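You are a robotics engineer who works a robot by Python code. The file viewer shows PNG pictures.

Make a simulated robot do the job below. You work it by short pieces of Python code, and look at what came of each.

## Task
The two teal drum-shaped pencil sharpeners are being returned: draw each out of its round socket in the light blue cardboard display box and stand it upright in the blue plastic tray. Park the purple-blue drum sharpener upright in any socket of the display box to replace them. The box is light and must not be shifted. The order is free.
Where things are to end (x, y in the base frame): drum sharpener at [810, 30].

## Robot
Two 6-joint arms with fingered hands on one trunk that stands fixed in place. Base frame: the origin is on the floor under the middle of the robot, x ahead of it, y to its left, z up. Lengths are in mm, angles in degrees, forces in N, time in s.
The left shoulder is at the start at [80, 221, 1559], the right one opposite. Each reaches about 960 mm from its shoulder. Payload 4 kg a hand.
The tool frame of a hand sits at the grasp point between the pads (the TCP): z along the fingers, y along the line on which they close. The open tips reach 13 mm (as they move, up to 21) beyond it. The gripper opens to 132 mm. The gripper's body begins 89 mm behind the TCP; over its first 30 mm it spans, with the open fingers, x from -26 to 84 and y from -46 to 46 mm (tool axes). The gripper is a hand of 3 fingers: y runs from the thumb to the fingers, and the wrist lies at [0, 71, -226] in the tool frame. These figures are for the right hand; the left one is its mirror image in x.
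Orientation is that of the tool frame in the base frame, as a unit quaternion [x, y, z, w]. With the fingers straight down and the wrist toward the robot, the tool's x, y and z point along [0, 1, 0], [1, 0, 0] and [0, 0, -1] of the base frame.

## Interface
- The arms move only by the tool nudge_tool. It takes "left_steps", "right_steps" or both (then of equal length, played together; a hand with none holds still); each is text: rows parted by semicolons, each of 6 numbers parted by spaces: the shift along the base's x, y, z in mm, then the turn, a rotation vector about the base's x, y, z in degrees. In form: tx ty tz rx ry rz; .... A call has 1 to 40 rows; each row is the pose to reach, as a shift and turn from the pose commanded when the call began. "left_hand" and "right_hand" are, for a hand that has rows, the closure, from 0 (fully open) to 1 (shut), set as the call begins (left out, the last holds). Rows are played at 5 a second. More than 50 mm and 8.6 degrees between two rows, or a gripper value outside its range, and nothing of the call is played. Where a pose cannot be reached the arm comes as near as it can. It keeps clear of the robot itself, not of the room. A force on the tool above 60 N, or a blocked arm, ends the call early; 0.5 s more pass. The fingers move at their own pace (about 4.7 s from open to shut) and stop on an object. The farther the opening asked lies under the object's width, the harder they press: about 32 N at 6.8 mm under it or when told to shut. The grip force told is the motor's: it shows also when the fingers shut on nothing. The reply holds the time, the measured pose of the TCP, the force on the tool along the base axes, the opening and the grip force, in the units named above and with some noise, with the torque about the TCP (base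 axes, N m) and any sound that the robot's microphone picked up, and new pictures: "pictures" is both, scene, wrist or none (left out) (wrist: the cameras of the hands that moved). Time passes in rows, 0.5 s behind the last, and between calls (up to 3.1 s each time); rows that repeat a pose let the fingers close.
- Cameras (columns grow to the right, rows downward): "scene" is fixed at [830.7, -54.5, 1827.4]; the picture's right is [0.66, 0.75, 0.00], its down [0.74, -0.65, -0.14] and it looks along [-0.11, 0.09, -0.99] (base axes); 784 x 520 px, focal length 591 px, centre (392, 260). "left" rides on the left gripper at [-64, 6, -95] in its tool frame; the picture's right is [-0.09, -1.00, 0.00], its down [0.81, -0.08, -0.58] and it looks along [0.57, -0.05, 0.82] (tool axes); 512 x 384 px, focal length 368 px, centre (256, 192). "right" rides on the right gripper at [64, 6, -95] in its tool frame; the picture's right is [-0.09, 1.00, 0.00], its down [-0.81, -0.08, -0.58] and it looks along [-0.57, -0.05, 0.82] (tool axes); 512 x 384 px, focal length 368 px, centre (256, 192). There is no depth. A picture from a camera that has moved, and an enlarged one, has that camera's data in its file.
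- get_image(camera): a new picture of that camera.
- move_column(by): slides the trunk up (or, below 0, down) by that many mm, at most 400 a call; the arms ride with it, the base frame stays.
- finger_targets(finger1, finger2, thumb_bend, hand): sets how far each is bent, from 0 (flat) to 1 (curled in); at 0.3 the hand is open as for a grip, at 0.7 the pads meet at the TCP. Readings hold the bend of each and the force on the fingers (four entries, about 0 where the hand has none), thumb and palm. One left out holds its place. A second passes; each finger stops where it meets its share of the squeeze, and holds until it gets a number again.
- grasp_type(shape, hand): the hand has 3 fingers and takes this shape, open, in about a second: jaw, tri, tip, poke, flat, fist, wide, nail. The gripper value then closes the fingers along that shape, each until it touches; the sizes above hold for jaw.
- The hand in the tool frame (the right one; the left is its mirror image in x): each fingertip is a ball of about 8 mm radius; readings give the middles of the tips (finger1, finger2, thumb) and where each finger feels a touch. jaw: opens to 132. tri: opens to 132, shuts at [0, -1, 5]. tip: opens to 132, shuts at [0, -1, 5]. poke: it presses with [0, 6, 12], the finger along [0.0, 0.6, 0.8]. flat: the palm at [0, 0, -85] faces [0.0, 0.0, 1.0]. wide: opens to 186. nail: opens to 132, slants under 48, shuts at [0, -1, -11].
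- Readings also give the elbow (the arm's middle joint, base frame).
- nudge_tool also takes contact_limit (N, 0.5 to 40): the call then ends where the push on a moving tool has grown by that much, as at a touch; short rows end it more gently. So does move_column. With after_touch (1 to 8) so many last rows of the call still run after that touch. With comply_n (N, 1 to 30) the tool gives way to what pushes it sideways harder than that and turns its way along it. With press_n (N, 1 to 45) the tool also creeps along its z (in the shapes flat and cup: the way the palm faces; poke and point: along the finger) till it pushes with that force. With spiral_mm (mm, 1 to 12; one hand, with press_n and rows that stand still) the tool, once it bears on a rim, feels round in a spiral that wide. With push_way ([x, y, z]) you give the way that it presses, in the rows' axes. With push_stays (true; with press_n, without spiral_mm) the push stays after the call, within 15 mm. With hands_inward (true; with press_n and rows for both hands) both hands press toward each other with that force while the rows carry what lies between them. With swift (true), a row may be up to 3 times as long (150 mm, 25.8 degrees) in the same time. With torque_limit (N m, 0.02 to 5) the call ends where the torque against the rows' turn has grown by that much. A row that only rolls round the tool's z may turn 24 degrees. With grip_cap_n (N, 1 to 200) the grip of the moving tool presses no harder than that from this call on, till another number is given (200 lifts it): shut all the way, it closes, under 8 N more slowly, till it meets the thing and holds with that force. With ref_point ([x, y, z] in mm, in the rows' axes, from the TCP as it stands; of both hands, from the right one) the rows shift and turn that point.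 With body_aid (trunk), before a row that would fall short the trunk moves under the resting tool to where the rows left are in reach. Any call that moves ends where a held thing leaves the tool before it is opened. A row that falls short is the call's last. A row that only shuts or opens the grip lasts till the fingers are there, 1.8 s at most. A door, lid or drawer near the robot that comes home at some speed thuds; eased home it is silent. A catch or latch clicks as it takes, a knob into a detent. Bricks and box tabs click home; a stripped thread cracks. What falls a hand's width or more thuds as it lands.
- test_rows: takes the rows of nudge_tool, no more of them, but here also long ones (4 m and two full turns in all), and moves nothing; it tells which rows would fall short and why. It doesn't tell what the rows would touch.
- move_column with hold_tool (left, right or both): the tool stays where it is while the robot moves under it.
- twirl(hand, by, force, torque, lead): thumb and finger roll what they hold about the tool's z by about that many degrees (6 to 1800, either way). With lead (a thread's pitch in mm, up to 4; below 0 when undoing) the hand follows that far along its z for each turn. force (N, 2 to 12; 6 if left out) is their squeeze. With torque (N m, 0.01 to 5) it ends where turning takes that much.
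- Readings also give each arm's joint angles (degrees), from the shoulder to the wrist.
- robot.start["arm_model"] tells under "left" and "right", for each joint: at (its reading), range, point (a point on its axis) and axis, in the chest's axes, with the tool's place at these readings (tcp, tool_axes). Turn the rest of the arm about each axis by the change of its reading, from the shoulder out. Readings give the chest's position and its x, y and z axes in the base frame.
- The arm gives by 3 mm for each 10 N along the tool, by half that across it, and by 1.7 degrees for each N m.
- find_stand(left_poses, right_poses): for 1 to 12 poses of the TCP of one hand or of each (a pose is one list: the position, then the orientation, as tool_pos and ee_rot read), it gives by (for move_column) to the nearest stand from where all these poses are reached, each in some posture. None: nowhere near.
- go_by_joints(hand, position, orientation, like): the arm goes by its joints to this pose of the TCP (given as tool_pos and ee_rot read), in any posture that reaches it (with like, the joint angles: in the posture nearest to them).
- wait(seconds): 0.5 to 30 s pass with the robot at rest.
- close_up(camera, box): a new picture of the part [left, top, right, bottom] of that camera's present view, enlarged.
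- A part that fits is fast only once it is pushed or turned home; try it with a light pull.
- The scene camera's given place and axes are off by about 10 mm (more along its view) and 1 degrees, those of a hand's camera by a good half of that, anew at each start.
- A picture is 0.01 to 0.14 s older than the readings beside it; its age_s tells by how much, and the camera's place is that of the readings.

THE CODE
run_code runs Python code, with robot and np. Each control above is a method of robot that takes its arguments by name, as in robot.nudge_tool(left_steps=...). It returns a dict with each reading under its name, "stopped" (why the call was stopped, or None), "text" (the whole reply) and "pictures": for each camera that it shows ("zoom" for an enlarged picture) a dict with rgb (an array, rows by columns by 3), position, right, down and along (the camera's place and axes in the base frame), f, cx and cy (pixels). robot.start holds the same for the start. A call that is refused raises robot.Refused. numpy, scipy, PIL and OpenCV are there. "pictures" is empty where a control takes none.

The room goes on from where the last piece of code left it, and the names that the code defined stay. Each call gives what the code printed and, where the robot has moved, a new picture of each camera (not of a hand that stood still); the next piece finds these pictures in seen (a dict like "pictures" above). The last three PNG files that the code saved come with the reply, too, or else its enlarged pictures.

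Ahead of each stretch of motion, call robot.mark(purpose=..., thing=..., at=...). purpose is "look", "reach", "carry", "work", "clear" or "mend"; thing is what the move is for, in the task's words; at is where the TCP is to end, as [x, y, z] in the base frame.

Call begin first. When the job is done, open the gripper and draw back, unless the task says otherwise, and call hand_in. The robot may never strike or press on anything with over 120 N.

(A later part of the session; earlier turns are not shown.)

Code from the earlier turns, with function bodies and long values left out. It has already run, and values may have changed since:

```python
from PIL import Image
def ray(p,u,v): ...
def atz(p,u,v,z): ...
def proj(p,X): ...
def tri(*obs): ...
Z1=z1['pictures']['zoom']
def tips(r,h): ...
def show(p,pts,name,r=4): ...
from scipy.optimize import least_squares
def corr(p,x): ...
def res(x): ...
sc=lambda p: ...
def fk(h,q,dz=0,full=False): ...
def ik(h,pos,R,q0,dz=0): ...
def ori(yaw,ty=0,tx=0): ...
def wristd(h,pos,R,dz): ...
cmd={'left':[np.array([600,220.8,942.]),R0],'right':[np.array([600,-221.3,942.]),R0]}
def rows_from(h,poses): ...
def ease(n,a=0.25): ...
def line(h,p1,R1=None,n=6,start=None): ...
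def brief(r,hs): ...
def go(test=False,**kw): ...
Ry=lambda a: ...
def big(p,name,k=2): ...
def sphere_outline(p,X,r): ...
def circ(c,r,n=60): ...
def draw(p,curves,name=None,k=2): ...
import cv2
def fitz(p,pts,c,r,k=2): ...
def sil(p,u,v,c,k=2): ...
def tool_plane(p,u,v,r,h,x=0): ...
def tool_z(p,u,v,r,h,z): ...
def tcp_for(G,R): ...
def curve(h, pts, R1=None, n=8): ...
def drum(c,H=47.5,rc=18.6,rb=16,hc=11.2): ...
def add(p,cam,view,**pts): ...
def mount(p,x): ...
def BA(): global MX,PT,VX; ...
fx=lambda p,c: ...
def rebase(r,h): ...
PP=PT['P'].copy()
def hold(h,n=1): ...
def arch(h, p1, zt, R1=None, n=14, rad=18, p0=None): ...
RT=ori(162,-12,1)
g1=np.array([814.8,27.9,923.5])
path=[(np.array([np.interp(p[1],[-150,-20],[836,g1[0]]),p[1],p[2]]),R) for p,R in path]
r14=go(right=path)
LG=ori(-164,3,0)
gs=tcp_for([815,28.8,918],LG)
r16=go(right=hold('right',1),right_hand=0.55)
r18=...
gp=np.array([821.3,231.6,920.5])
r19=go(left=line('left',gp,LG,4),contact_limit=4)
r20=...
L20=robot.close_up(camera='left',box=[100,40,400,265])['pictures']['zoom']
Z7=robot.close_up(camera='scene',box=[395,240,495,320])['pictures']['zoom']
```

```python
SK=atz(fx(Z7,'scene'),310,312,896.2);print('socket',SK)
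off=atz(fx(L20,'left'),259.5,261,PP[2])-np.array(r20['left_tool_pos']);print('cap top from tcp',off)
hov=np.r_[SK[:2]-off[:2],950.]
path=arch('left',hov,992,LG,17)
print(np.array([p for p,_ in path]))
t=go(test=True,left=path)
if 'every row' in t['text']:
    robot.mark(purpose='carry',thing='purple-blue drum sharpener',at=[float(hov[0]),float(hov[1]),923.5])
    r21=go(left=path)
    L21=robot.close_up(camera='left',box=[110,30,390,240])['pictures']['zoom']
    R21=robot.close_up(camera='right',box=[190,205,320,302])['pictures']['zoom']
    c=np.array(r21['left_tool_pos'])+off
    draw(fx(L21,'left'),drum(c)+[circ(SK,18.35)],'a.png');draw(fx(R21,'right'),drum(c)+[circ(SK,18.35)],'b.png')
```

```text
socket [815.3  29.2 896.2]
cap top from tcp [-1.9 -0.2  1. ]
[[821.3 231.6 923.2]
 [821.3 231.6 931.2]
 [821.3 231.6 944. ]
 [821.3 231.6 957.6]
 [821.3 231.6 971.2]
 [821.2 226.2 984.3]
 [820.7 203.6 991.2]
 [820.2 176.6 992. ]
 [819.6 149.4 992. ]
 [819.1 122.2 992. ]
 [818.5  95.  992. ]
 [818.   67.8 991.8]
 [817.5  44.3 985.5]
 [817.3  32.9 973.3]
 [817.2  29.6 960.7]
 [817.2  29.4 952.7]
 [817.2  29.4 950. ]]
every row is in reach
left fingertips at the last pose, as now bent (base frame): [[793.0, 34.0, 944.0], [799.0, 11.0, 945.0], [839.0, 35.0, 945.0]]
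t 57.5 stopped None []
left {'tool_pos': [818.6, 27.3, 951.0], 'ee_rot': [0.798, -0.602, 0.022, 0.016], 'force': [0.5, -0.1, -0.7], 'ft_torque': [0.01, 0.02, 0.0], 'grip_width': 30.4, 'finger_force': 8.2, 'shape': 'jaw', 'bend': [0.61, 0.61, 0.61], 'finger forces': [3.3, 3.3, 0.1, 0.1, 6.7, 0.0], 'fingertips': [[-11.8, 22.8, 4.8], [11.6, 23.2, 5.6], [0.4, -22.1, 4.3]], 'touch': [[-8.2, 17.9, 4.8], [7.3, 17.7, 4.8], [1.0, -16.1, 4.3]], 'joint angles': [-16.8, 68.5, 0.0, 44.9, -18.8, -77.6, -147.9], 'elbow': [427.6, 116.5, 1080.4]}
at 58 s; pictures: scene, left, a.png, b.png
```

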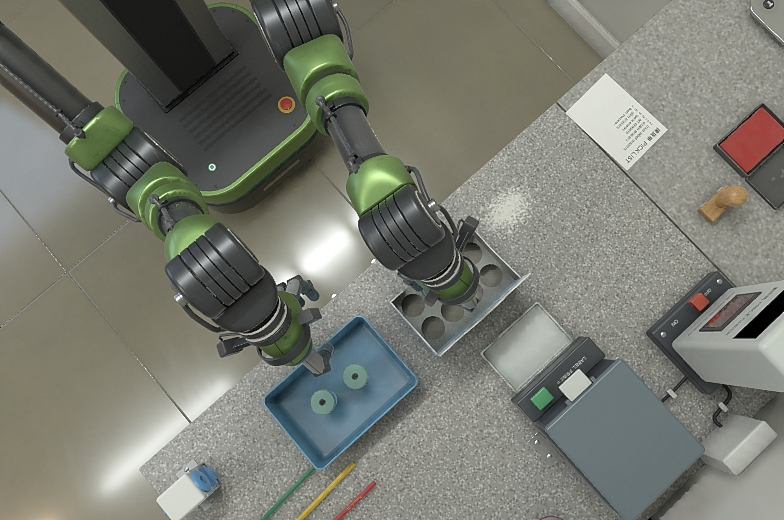

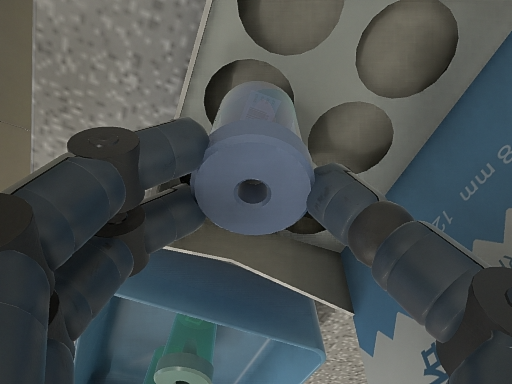

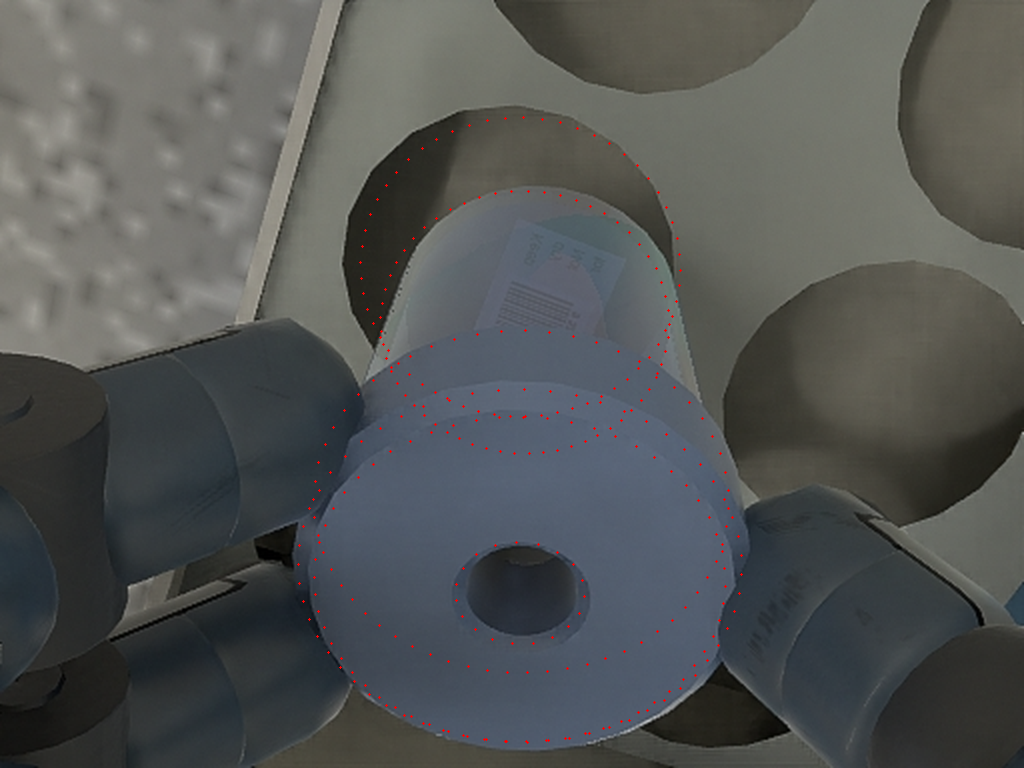

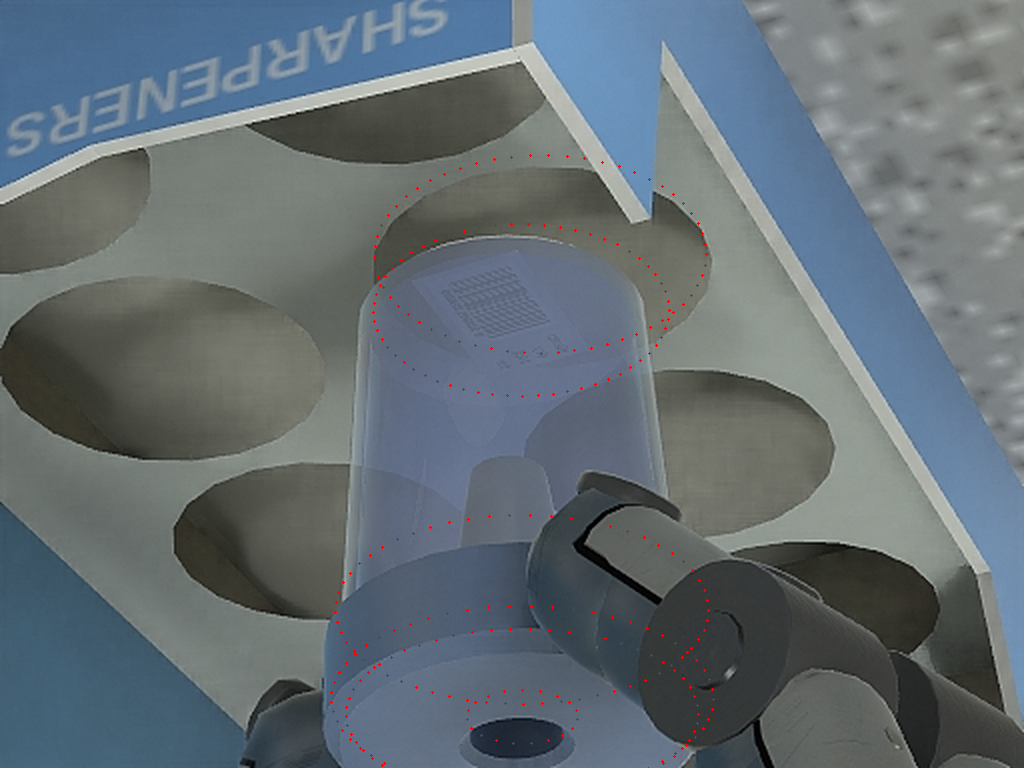

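```python
def fitc(sets,x0,r=None):
    def f(x): return [np.linalg.norm((atz(p,u/2,v/2,x[2])-x[:3])[:2])-(r or x[3]) for p,pts in sets for u,v in pts]
    s=least_squares(f,x0);return s.x,np.abs(s.fun).max()
Lq,Rq=fx(L21,'left'),fx(R21,'right')
sk=fitc([(Lq,[(343,255),(360,185),(410,131),(510,106),(580,121),(640,170),(670,235),(360,322)]),(Rq,[(374,255),(410,203),(470,177),(545,167),(680,208),(711,260),(690,316),(660,340)])],[815,29,896,18])
ft=fitc([(Lq,[(415,250),(460,207),(540,186),(610,203),(660,248)]),(Rq,[(362,297),(400,261),(450,242),(510,236),(570,243),(620,268),(641,295)])],[815,29,904,16])
top=tri((Lq,261,297),(Rq,259,372))
print(sk,ft,top, 'shift',sk[0][:3]-ft[0][:3])
```

```text
(array([814.4,  29.6, 897.7,  18.8]), np.float64(1.1186439436516906)) (array([818.7,  27.9, 905.2,  16.4]), np.float64(0.9751585897300998)) (array([817.1,  28.3, 953.9]), [0.6670902662506817, 0.6670902662508608]) shift [-4.3  1.7 -7.6]
at 58 s; pictures: none, as the robot has not moved
```

```python
p1=cmd['left'][0]+[-4.0,1.7,-5]
r22=go(left=line('left',p1,LG,3))
L22=robot.close_up(camera='left',box=[110,30,390,240])['pictures']['zoom']
R22=robot.close_up(camera='right',box=[190,205,320,302])['pictures']['zoom']
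big(L22,'a.png');big(R22,'b.png')
```

```text
t 58.7 stopped None []
left {'tool_pos': [814.4, 31.5, 944.8], 'ee_rot': [0.798, -0.602, 0.022, 0.016], 'force': [-0.6, 0.2, -0.8], 'ft_torque': [-0.01, 0.01, -0.02], 'grip_width': 30.4, 'finger_force': 7.7, 'shape': 'jaw', 'bend': [0.61, 0.61, 0.61], 'finger forces': [3.3, 3.3, 0.0, 0.0, 6.6, 0.0], 'fingertips': [[-11.8, 22.8, 4.8], [11.6, 23.2, 5.6], [0.4, -22.1, 4.3]], 'touch': [[-7.9, 17.8, 4.7], [8.7, 17.8, 5.0], [1.1, -16.9, 3.9]], 'joint angles': [-16.7, 66.9, 0.0, 47.4, -18.7, -78.3, -148.2], 'elbow': [429.1, 121.5, 1069.1]}
at 59 s; pictures: scene, left, a.png, b.png
```

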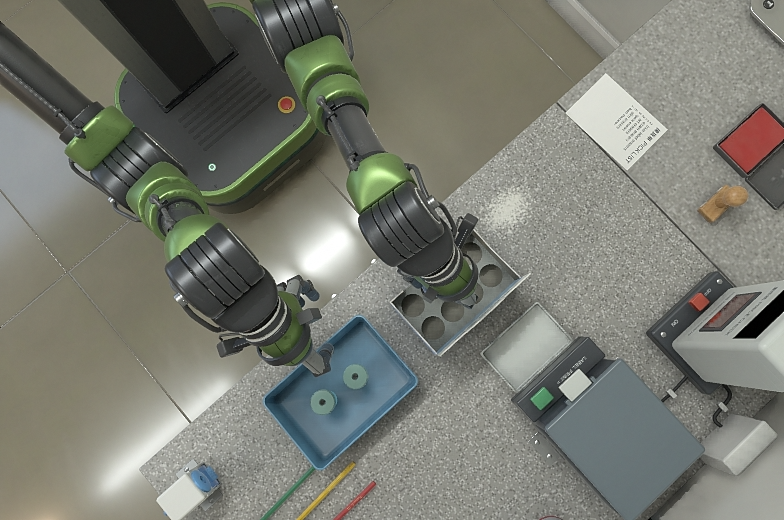

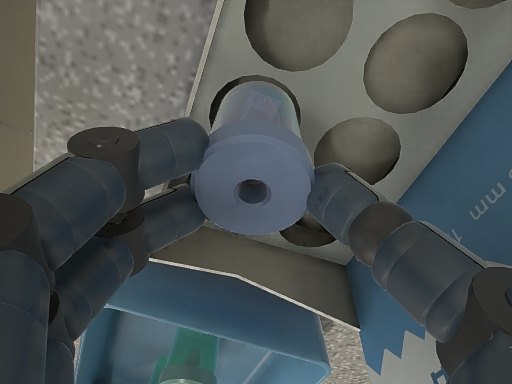

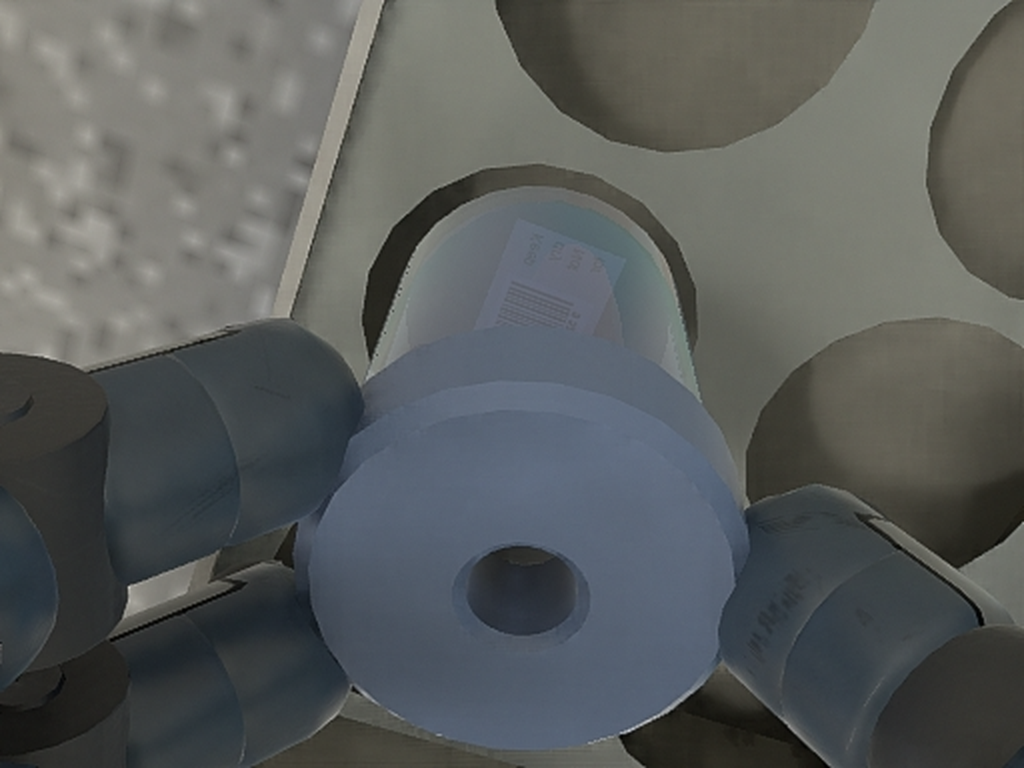

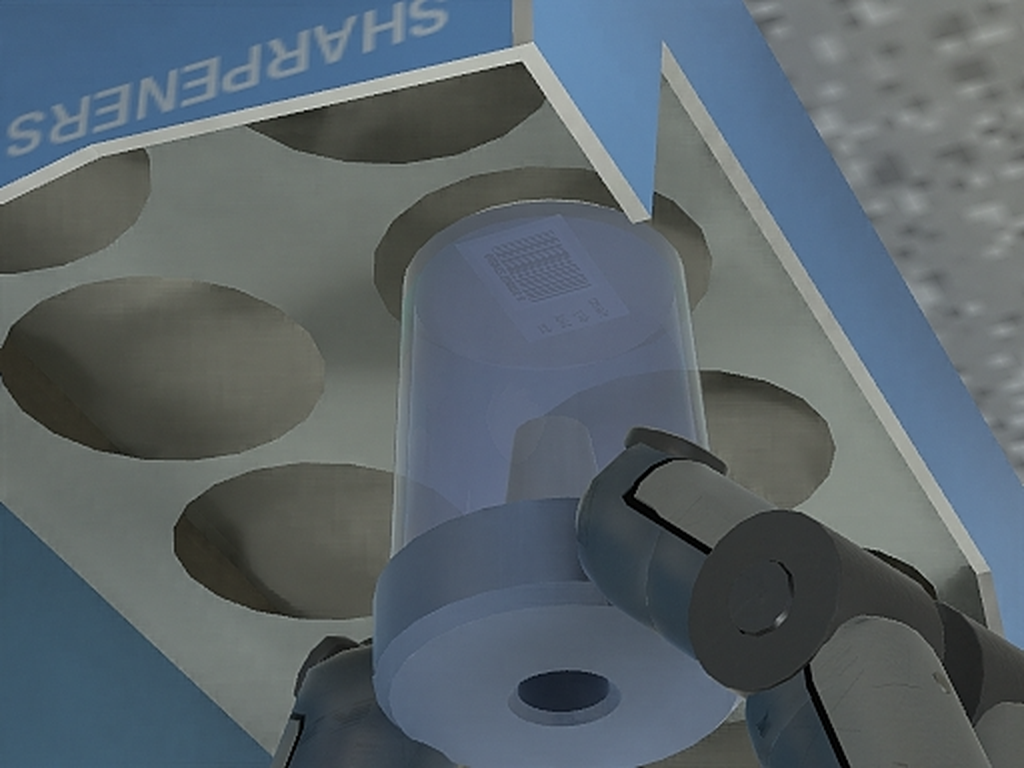

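```python
p0=cmd['left'][0].copy()
r23=go(left=[(p0+[0,0,-d],LG) for d in (2,5,9,13,16,18,19.5,21,22.5,24,25.5,27)],contact_limit=2)
L23=robot.close_up(camera='left',box=[110,30,390,240])['pictures']['zoom']
R23=robot.close_up(camera='right',box=[190,205,320,302])['pictures']['zoom']
big(L23,'a.png');big(R23,'b.png')
```

```text
t 61.4 stopped stopped in row 11 (left hand): the force on the tool changed by as much as was asked; the commanded pose now lies on the row's line, as far along as the tool got []
left {'tool_pos': [813.7, 31.3, 921.9], 'ee_rot': [0.798, -0.602, 0.021, 0.017], 'force': [0.7, -0.6, -0.5], 'ft_torque': [0.0, -0.01, 0.01], 'grip_width': 30.6, 'finger_force': 8.2, 'shape': 'jaw', 'bend': [0.61, 0.61, 0.61], 'finger forces': [3.6, 3.4, 0.0, 0.0, 7.3, 0.1], 'fingertips': [[-11.8, 22.8, 4.8], [11.6, 23.2, 5.6], [0.4, -22.1, 4.3]], 'touch': [[-7.9, 17.6, 5.1], [8.5, 17.7, 5.3], [0.3, -15.5, 4.5]], 'joint angles': [-16.6, 65.0, 0.0, 47.4, -18.8, -76.6, -147.7], 'elbow': [421.3, 121.2, 1057.3]}
at 61 s; pictures: scene, left, a.png, b.png
```

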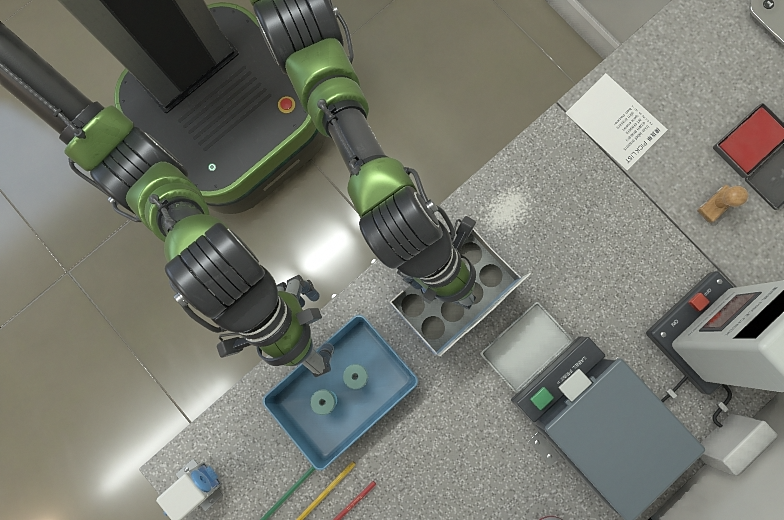

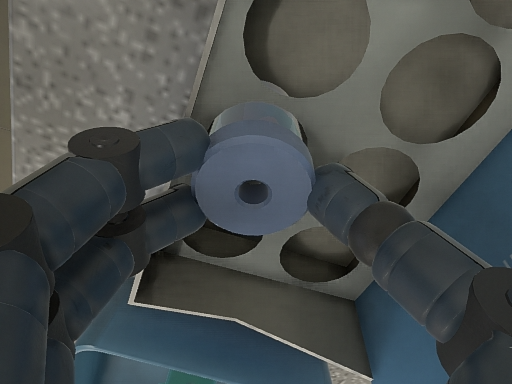

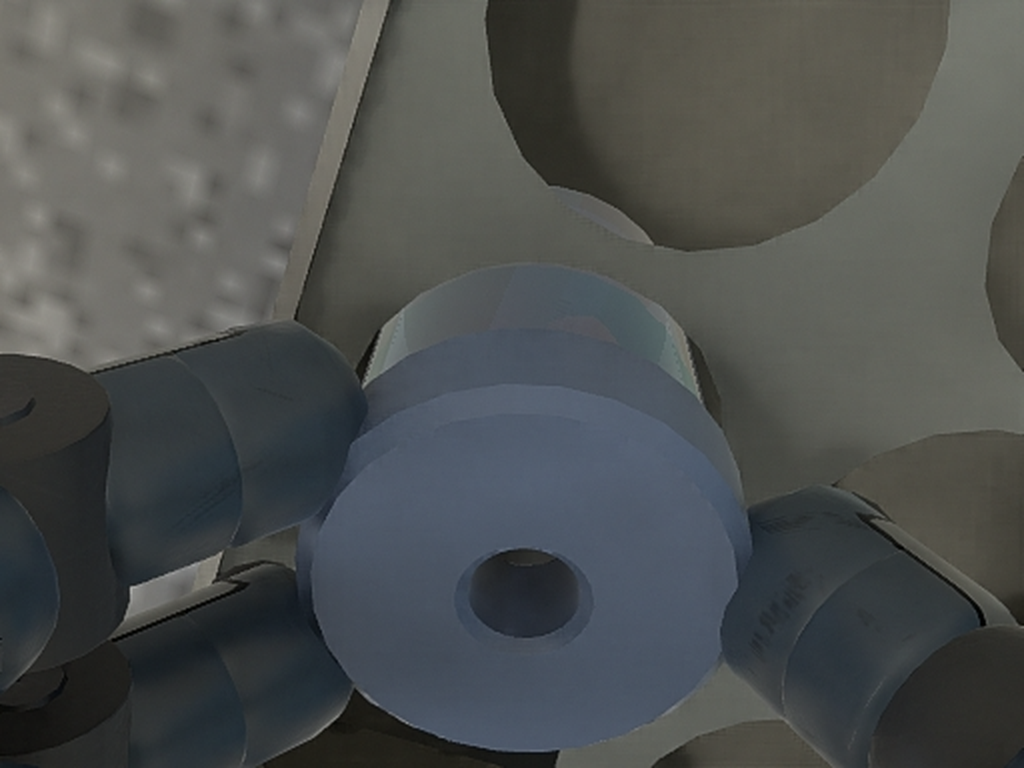

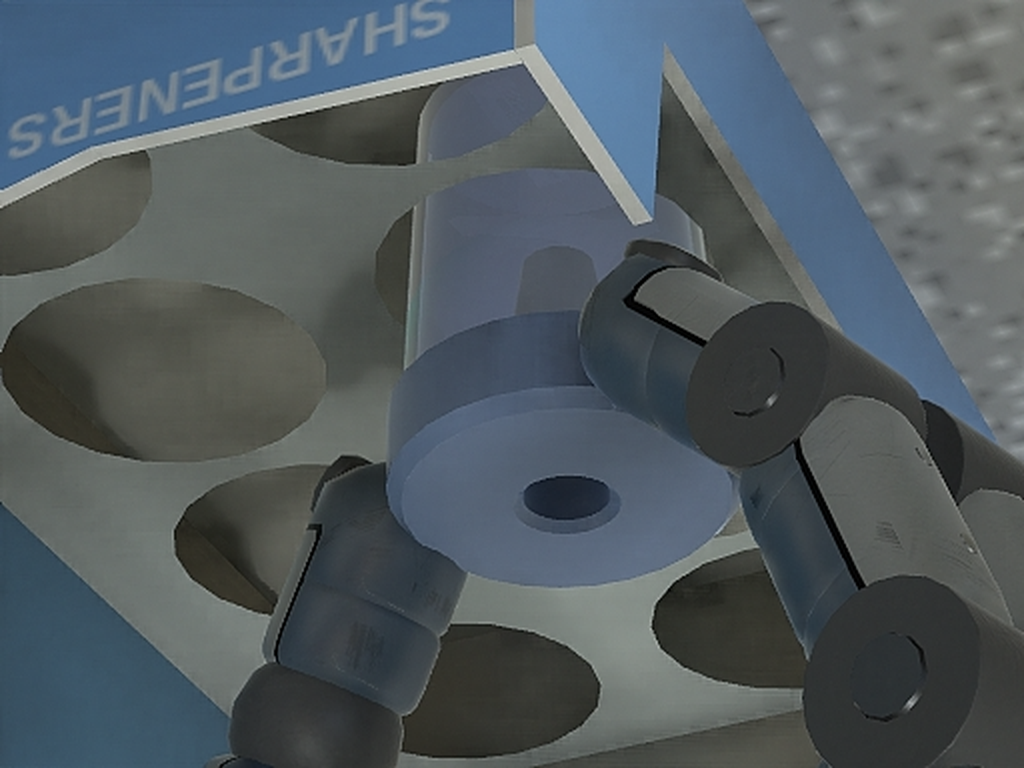

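```python
robot.mark(purpose='clear',thing='purple-blue drum sharpener',at=[735,150,1010])
r24=go(left=hold('left',1),left_hand=0.57)
if r24['left_grip_width']>48:
    p0=cmd['left'][0]
    r25=go(left=curve('left',[p0+[0,0,55],p0+[0,0,85],[735,150,1010]],LG,10))
F1=robot.close_up(camera='scene',box=[380,215,540,365])['pictures']['zoom']
F3=robot.close_up(camera='scene',box=[250,300,440,480])['pictures']['zoom']
FR=robot.get_image(camera='right')['pictures']['right']
Image.fromarray(F1['rgb']).save('a.png');Image.fromarray(F3['rgb']).save('b.png');big(FR,'c.png')
```

```text
t 62.7 stopped None []
left {'tool_pos': [813.8, 31.0, 922.4], 'ee_rot': [0.798, -0.602, 0.022, 0.016], 'force': [-0.9, -0.3, -0.7], 'mean force': [-0.24, -0.01, 0.17], 'ft_torque': [0.0, 0.0, -0.01], 'grip_width': 55.7, 'finger_force': 0.0, 'shape': 'jaw', 'bend': [0.54, 0.53, 0.53], 'finger forces': [0.0, 0.1, 0.0, 0.1, 0.1, 0.0], 'fingertips': [[-12.2, 34.7, 4.8], [11.7, 35.5, 4.9], [-0.2, -36.8, 3.2]], 'joint angles': [-16.7, 65.1, 0.0, 47.3, -18.8, -76.5, -147.6], 'elbow': [421.3, 121.2, 1057.3]}
t 65.7 stopped None []
left {'tool_pos': [736.5, 148.4, 1009.4], 'ee_rot': [0.799, -0.6, 0.019, 0.015], 'force': [-0.3, -0.3, -1.0], 'ft_torque': [0.01, 0.0, 0.01], 'grip_width': 56.0, 'finger_force': 0.1, 'shape': 'jaw', 'bend': [0.53, 0.53, 0.53], 'finger forces': [0.0, 0.0, 0.0, 0.1, 0.1, 0.0], 'fingertips': [[-12.0, 35.9, 4.4], [12.0, 36.2, 6.1], [-0.2, -36.8, 3.2]], 'joint angles': [-7.9, 56.6, 0.0, 82.6, -13.3, -100.6, -162.1], 'elbow': [412.7, 173.8, 1006.9]}
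at 66 s; pictures: scene, left, a.png, b.png, c.png
```

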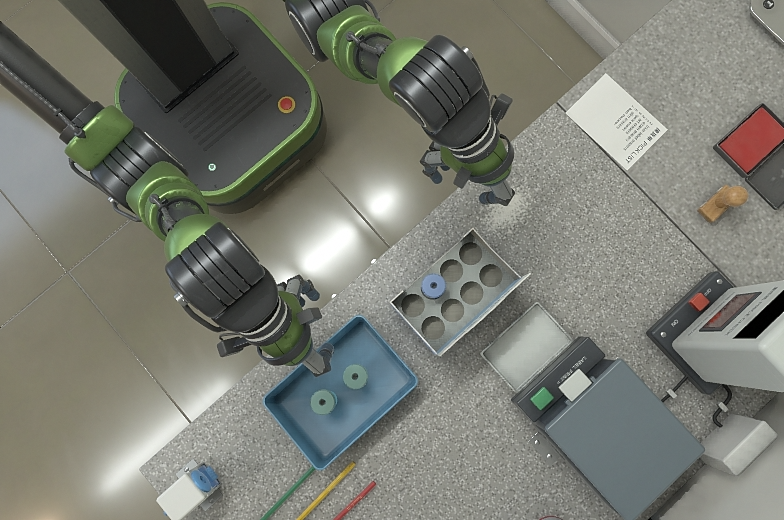

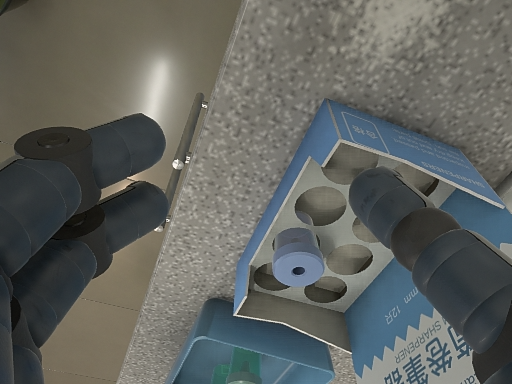

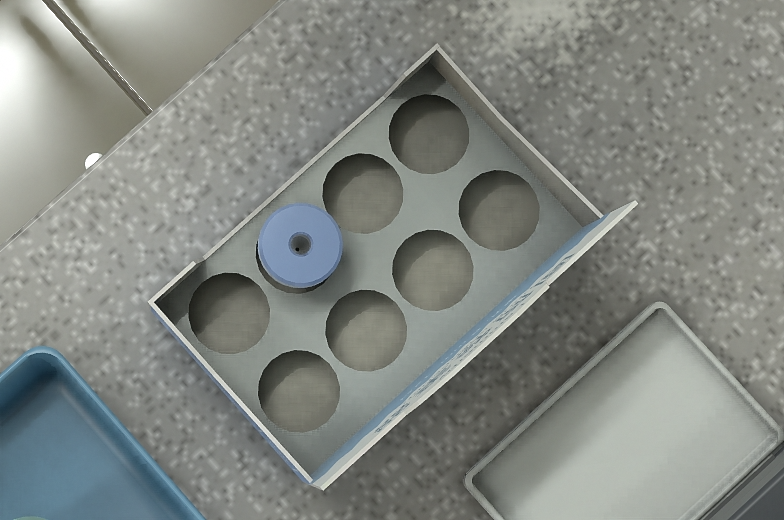

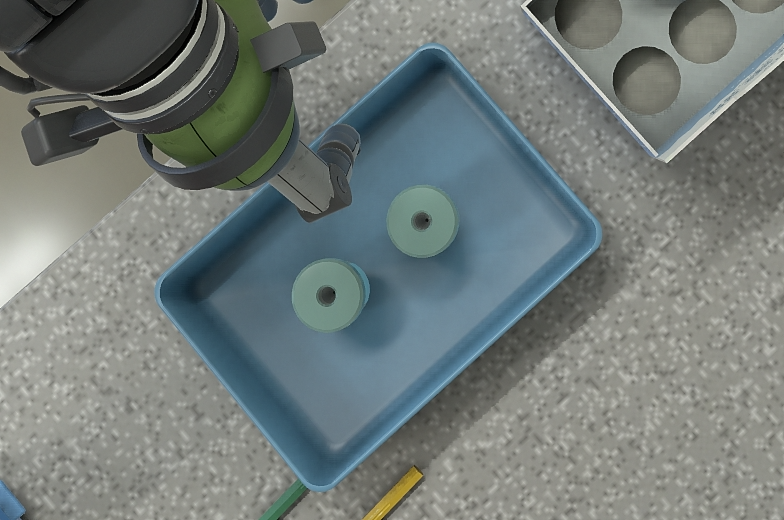

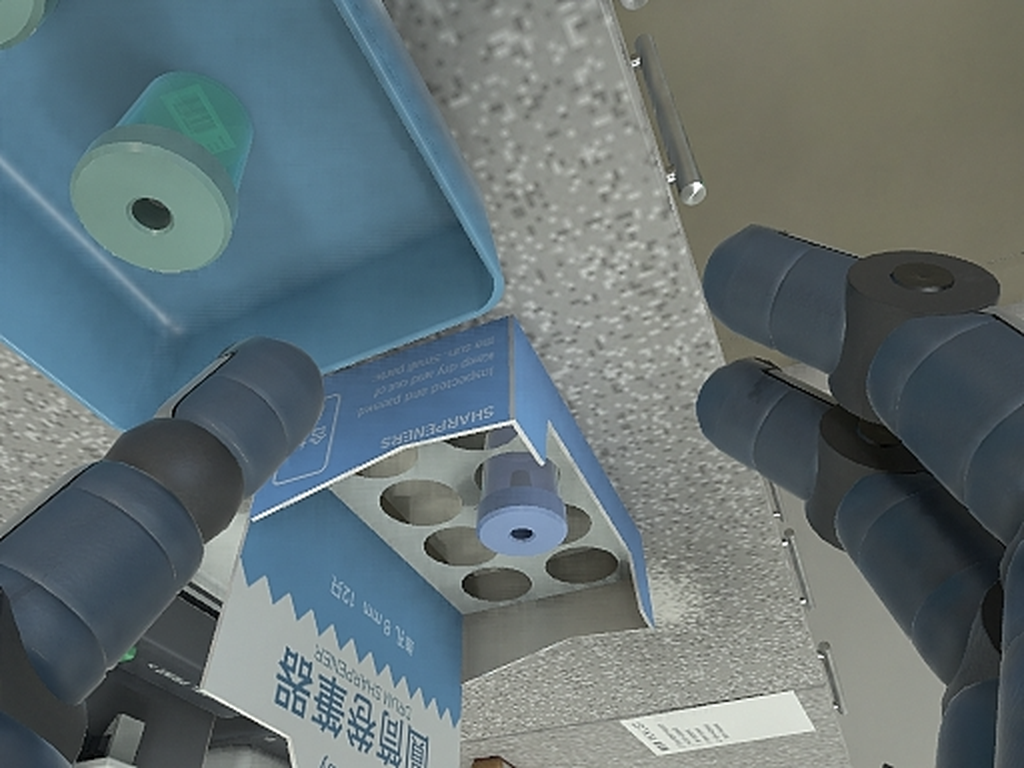

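```python
print('purple',tri((fx(F1,'scene'),300,244),(fx(FR,'right'),261,267),(fx(seen['left'],'left'),298.5,271)))
g=lambda p:cv2.cvtColor(p['rgb'],cv2.COLOR_RGB2GRAY)
for (u,v) in((298,390),(498,209)):
    m=cv2.matchTemplate(g(F1)[v-58:v+58,u-58:u+58],g(Z1)[v-48:v+48,u-48:u+48],cv2.TM_CCOEFF_NORMED)
    d=np.array(cv2.minMaxLoc(m)[3])-10;print('box shift mm',d*930/F1['f'])
```

```text
purple (array([813.6,  30.2, 925.5]), [0.318120125319029, 0.3257941427160308, 0.43477825307081247])
box shift mm [0.5 0.5]
box shift mm [0.5 0.5]
at 66 s; pictures: none, as the robot has not moved
```

Request:
hand_in()

```text
Handed in.
```

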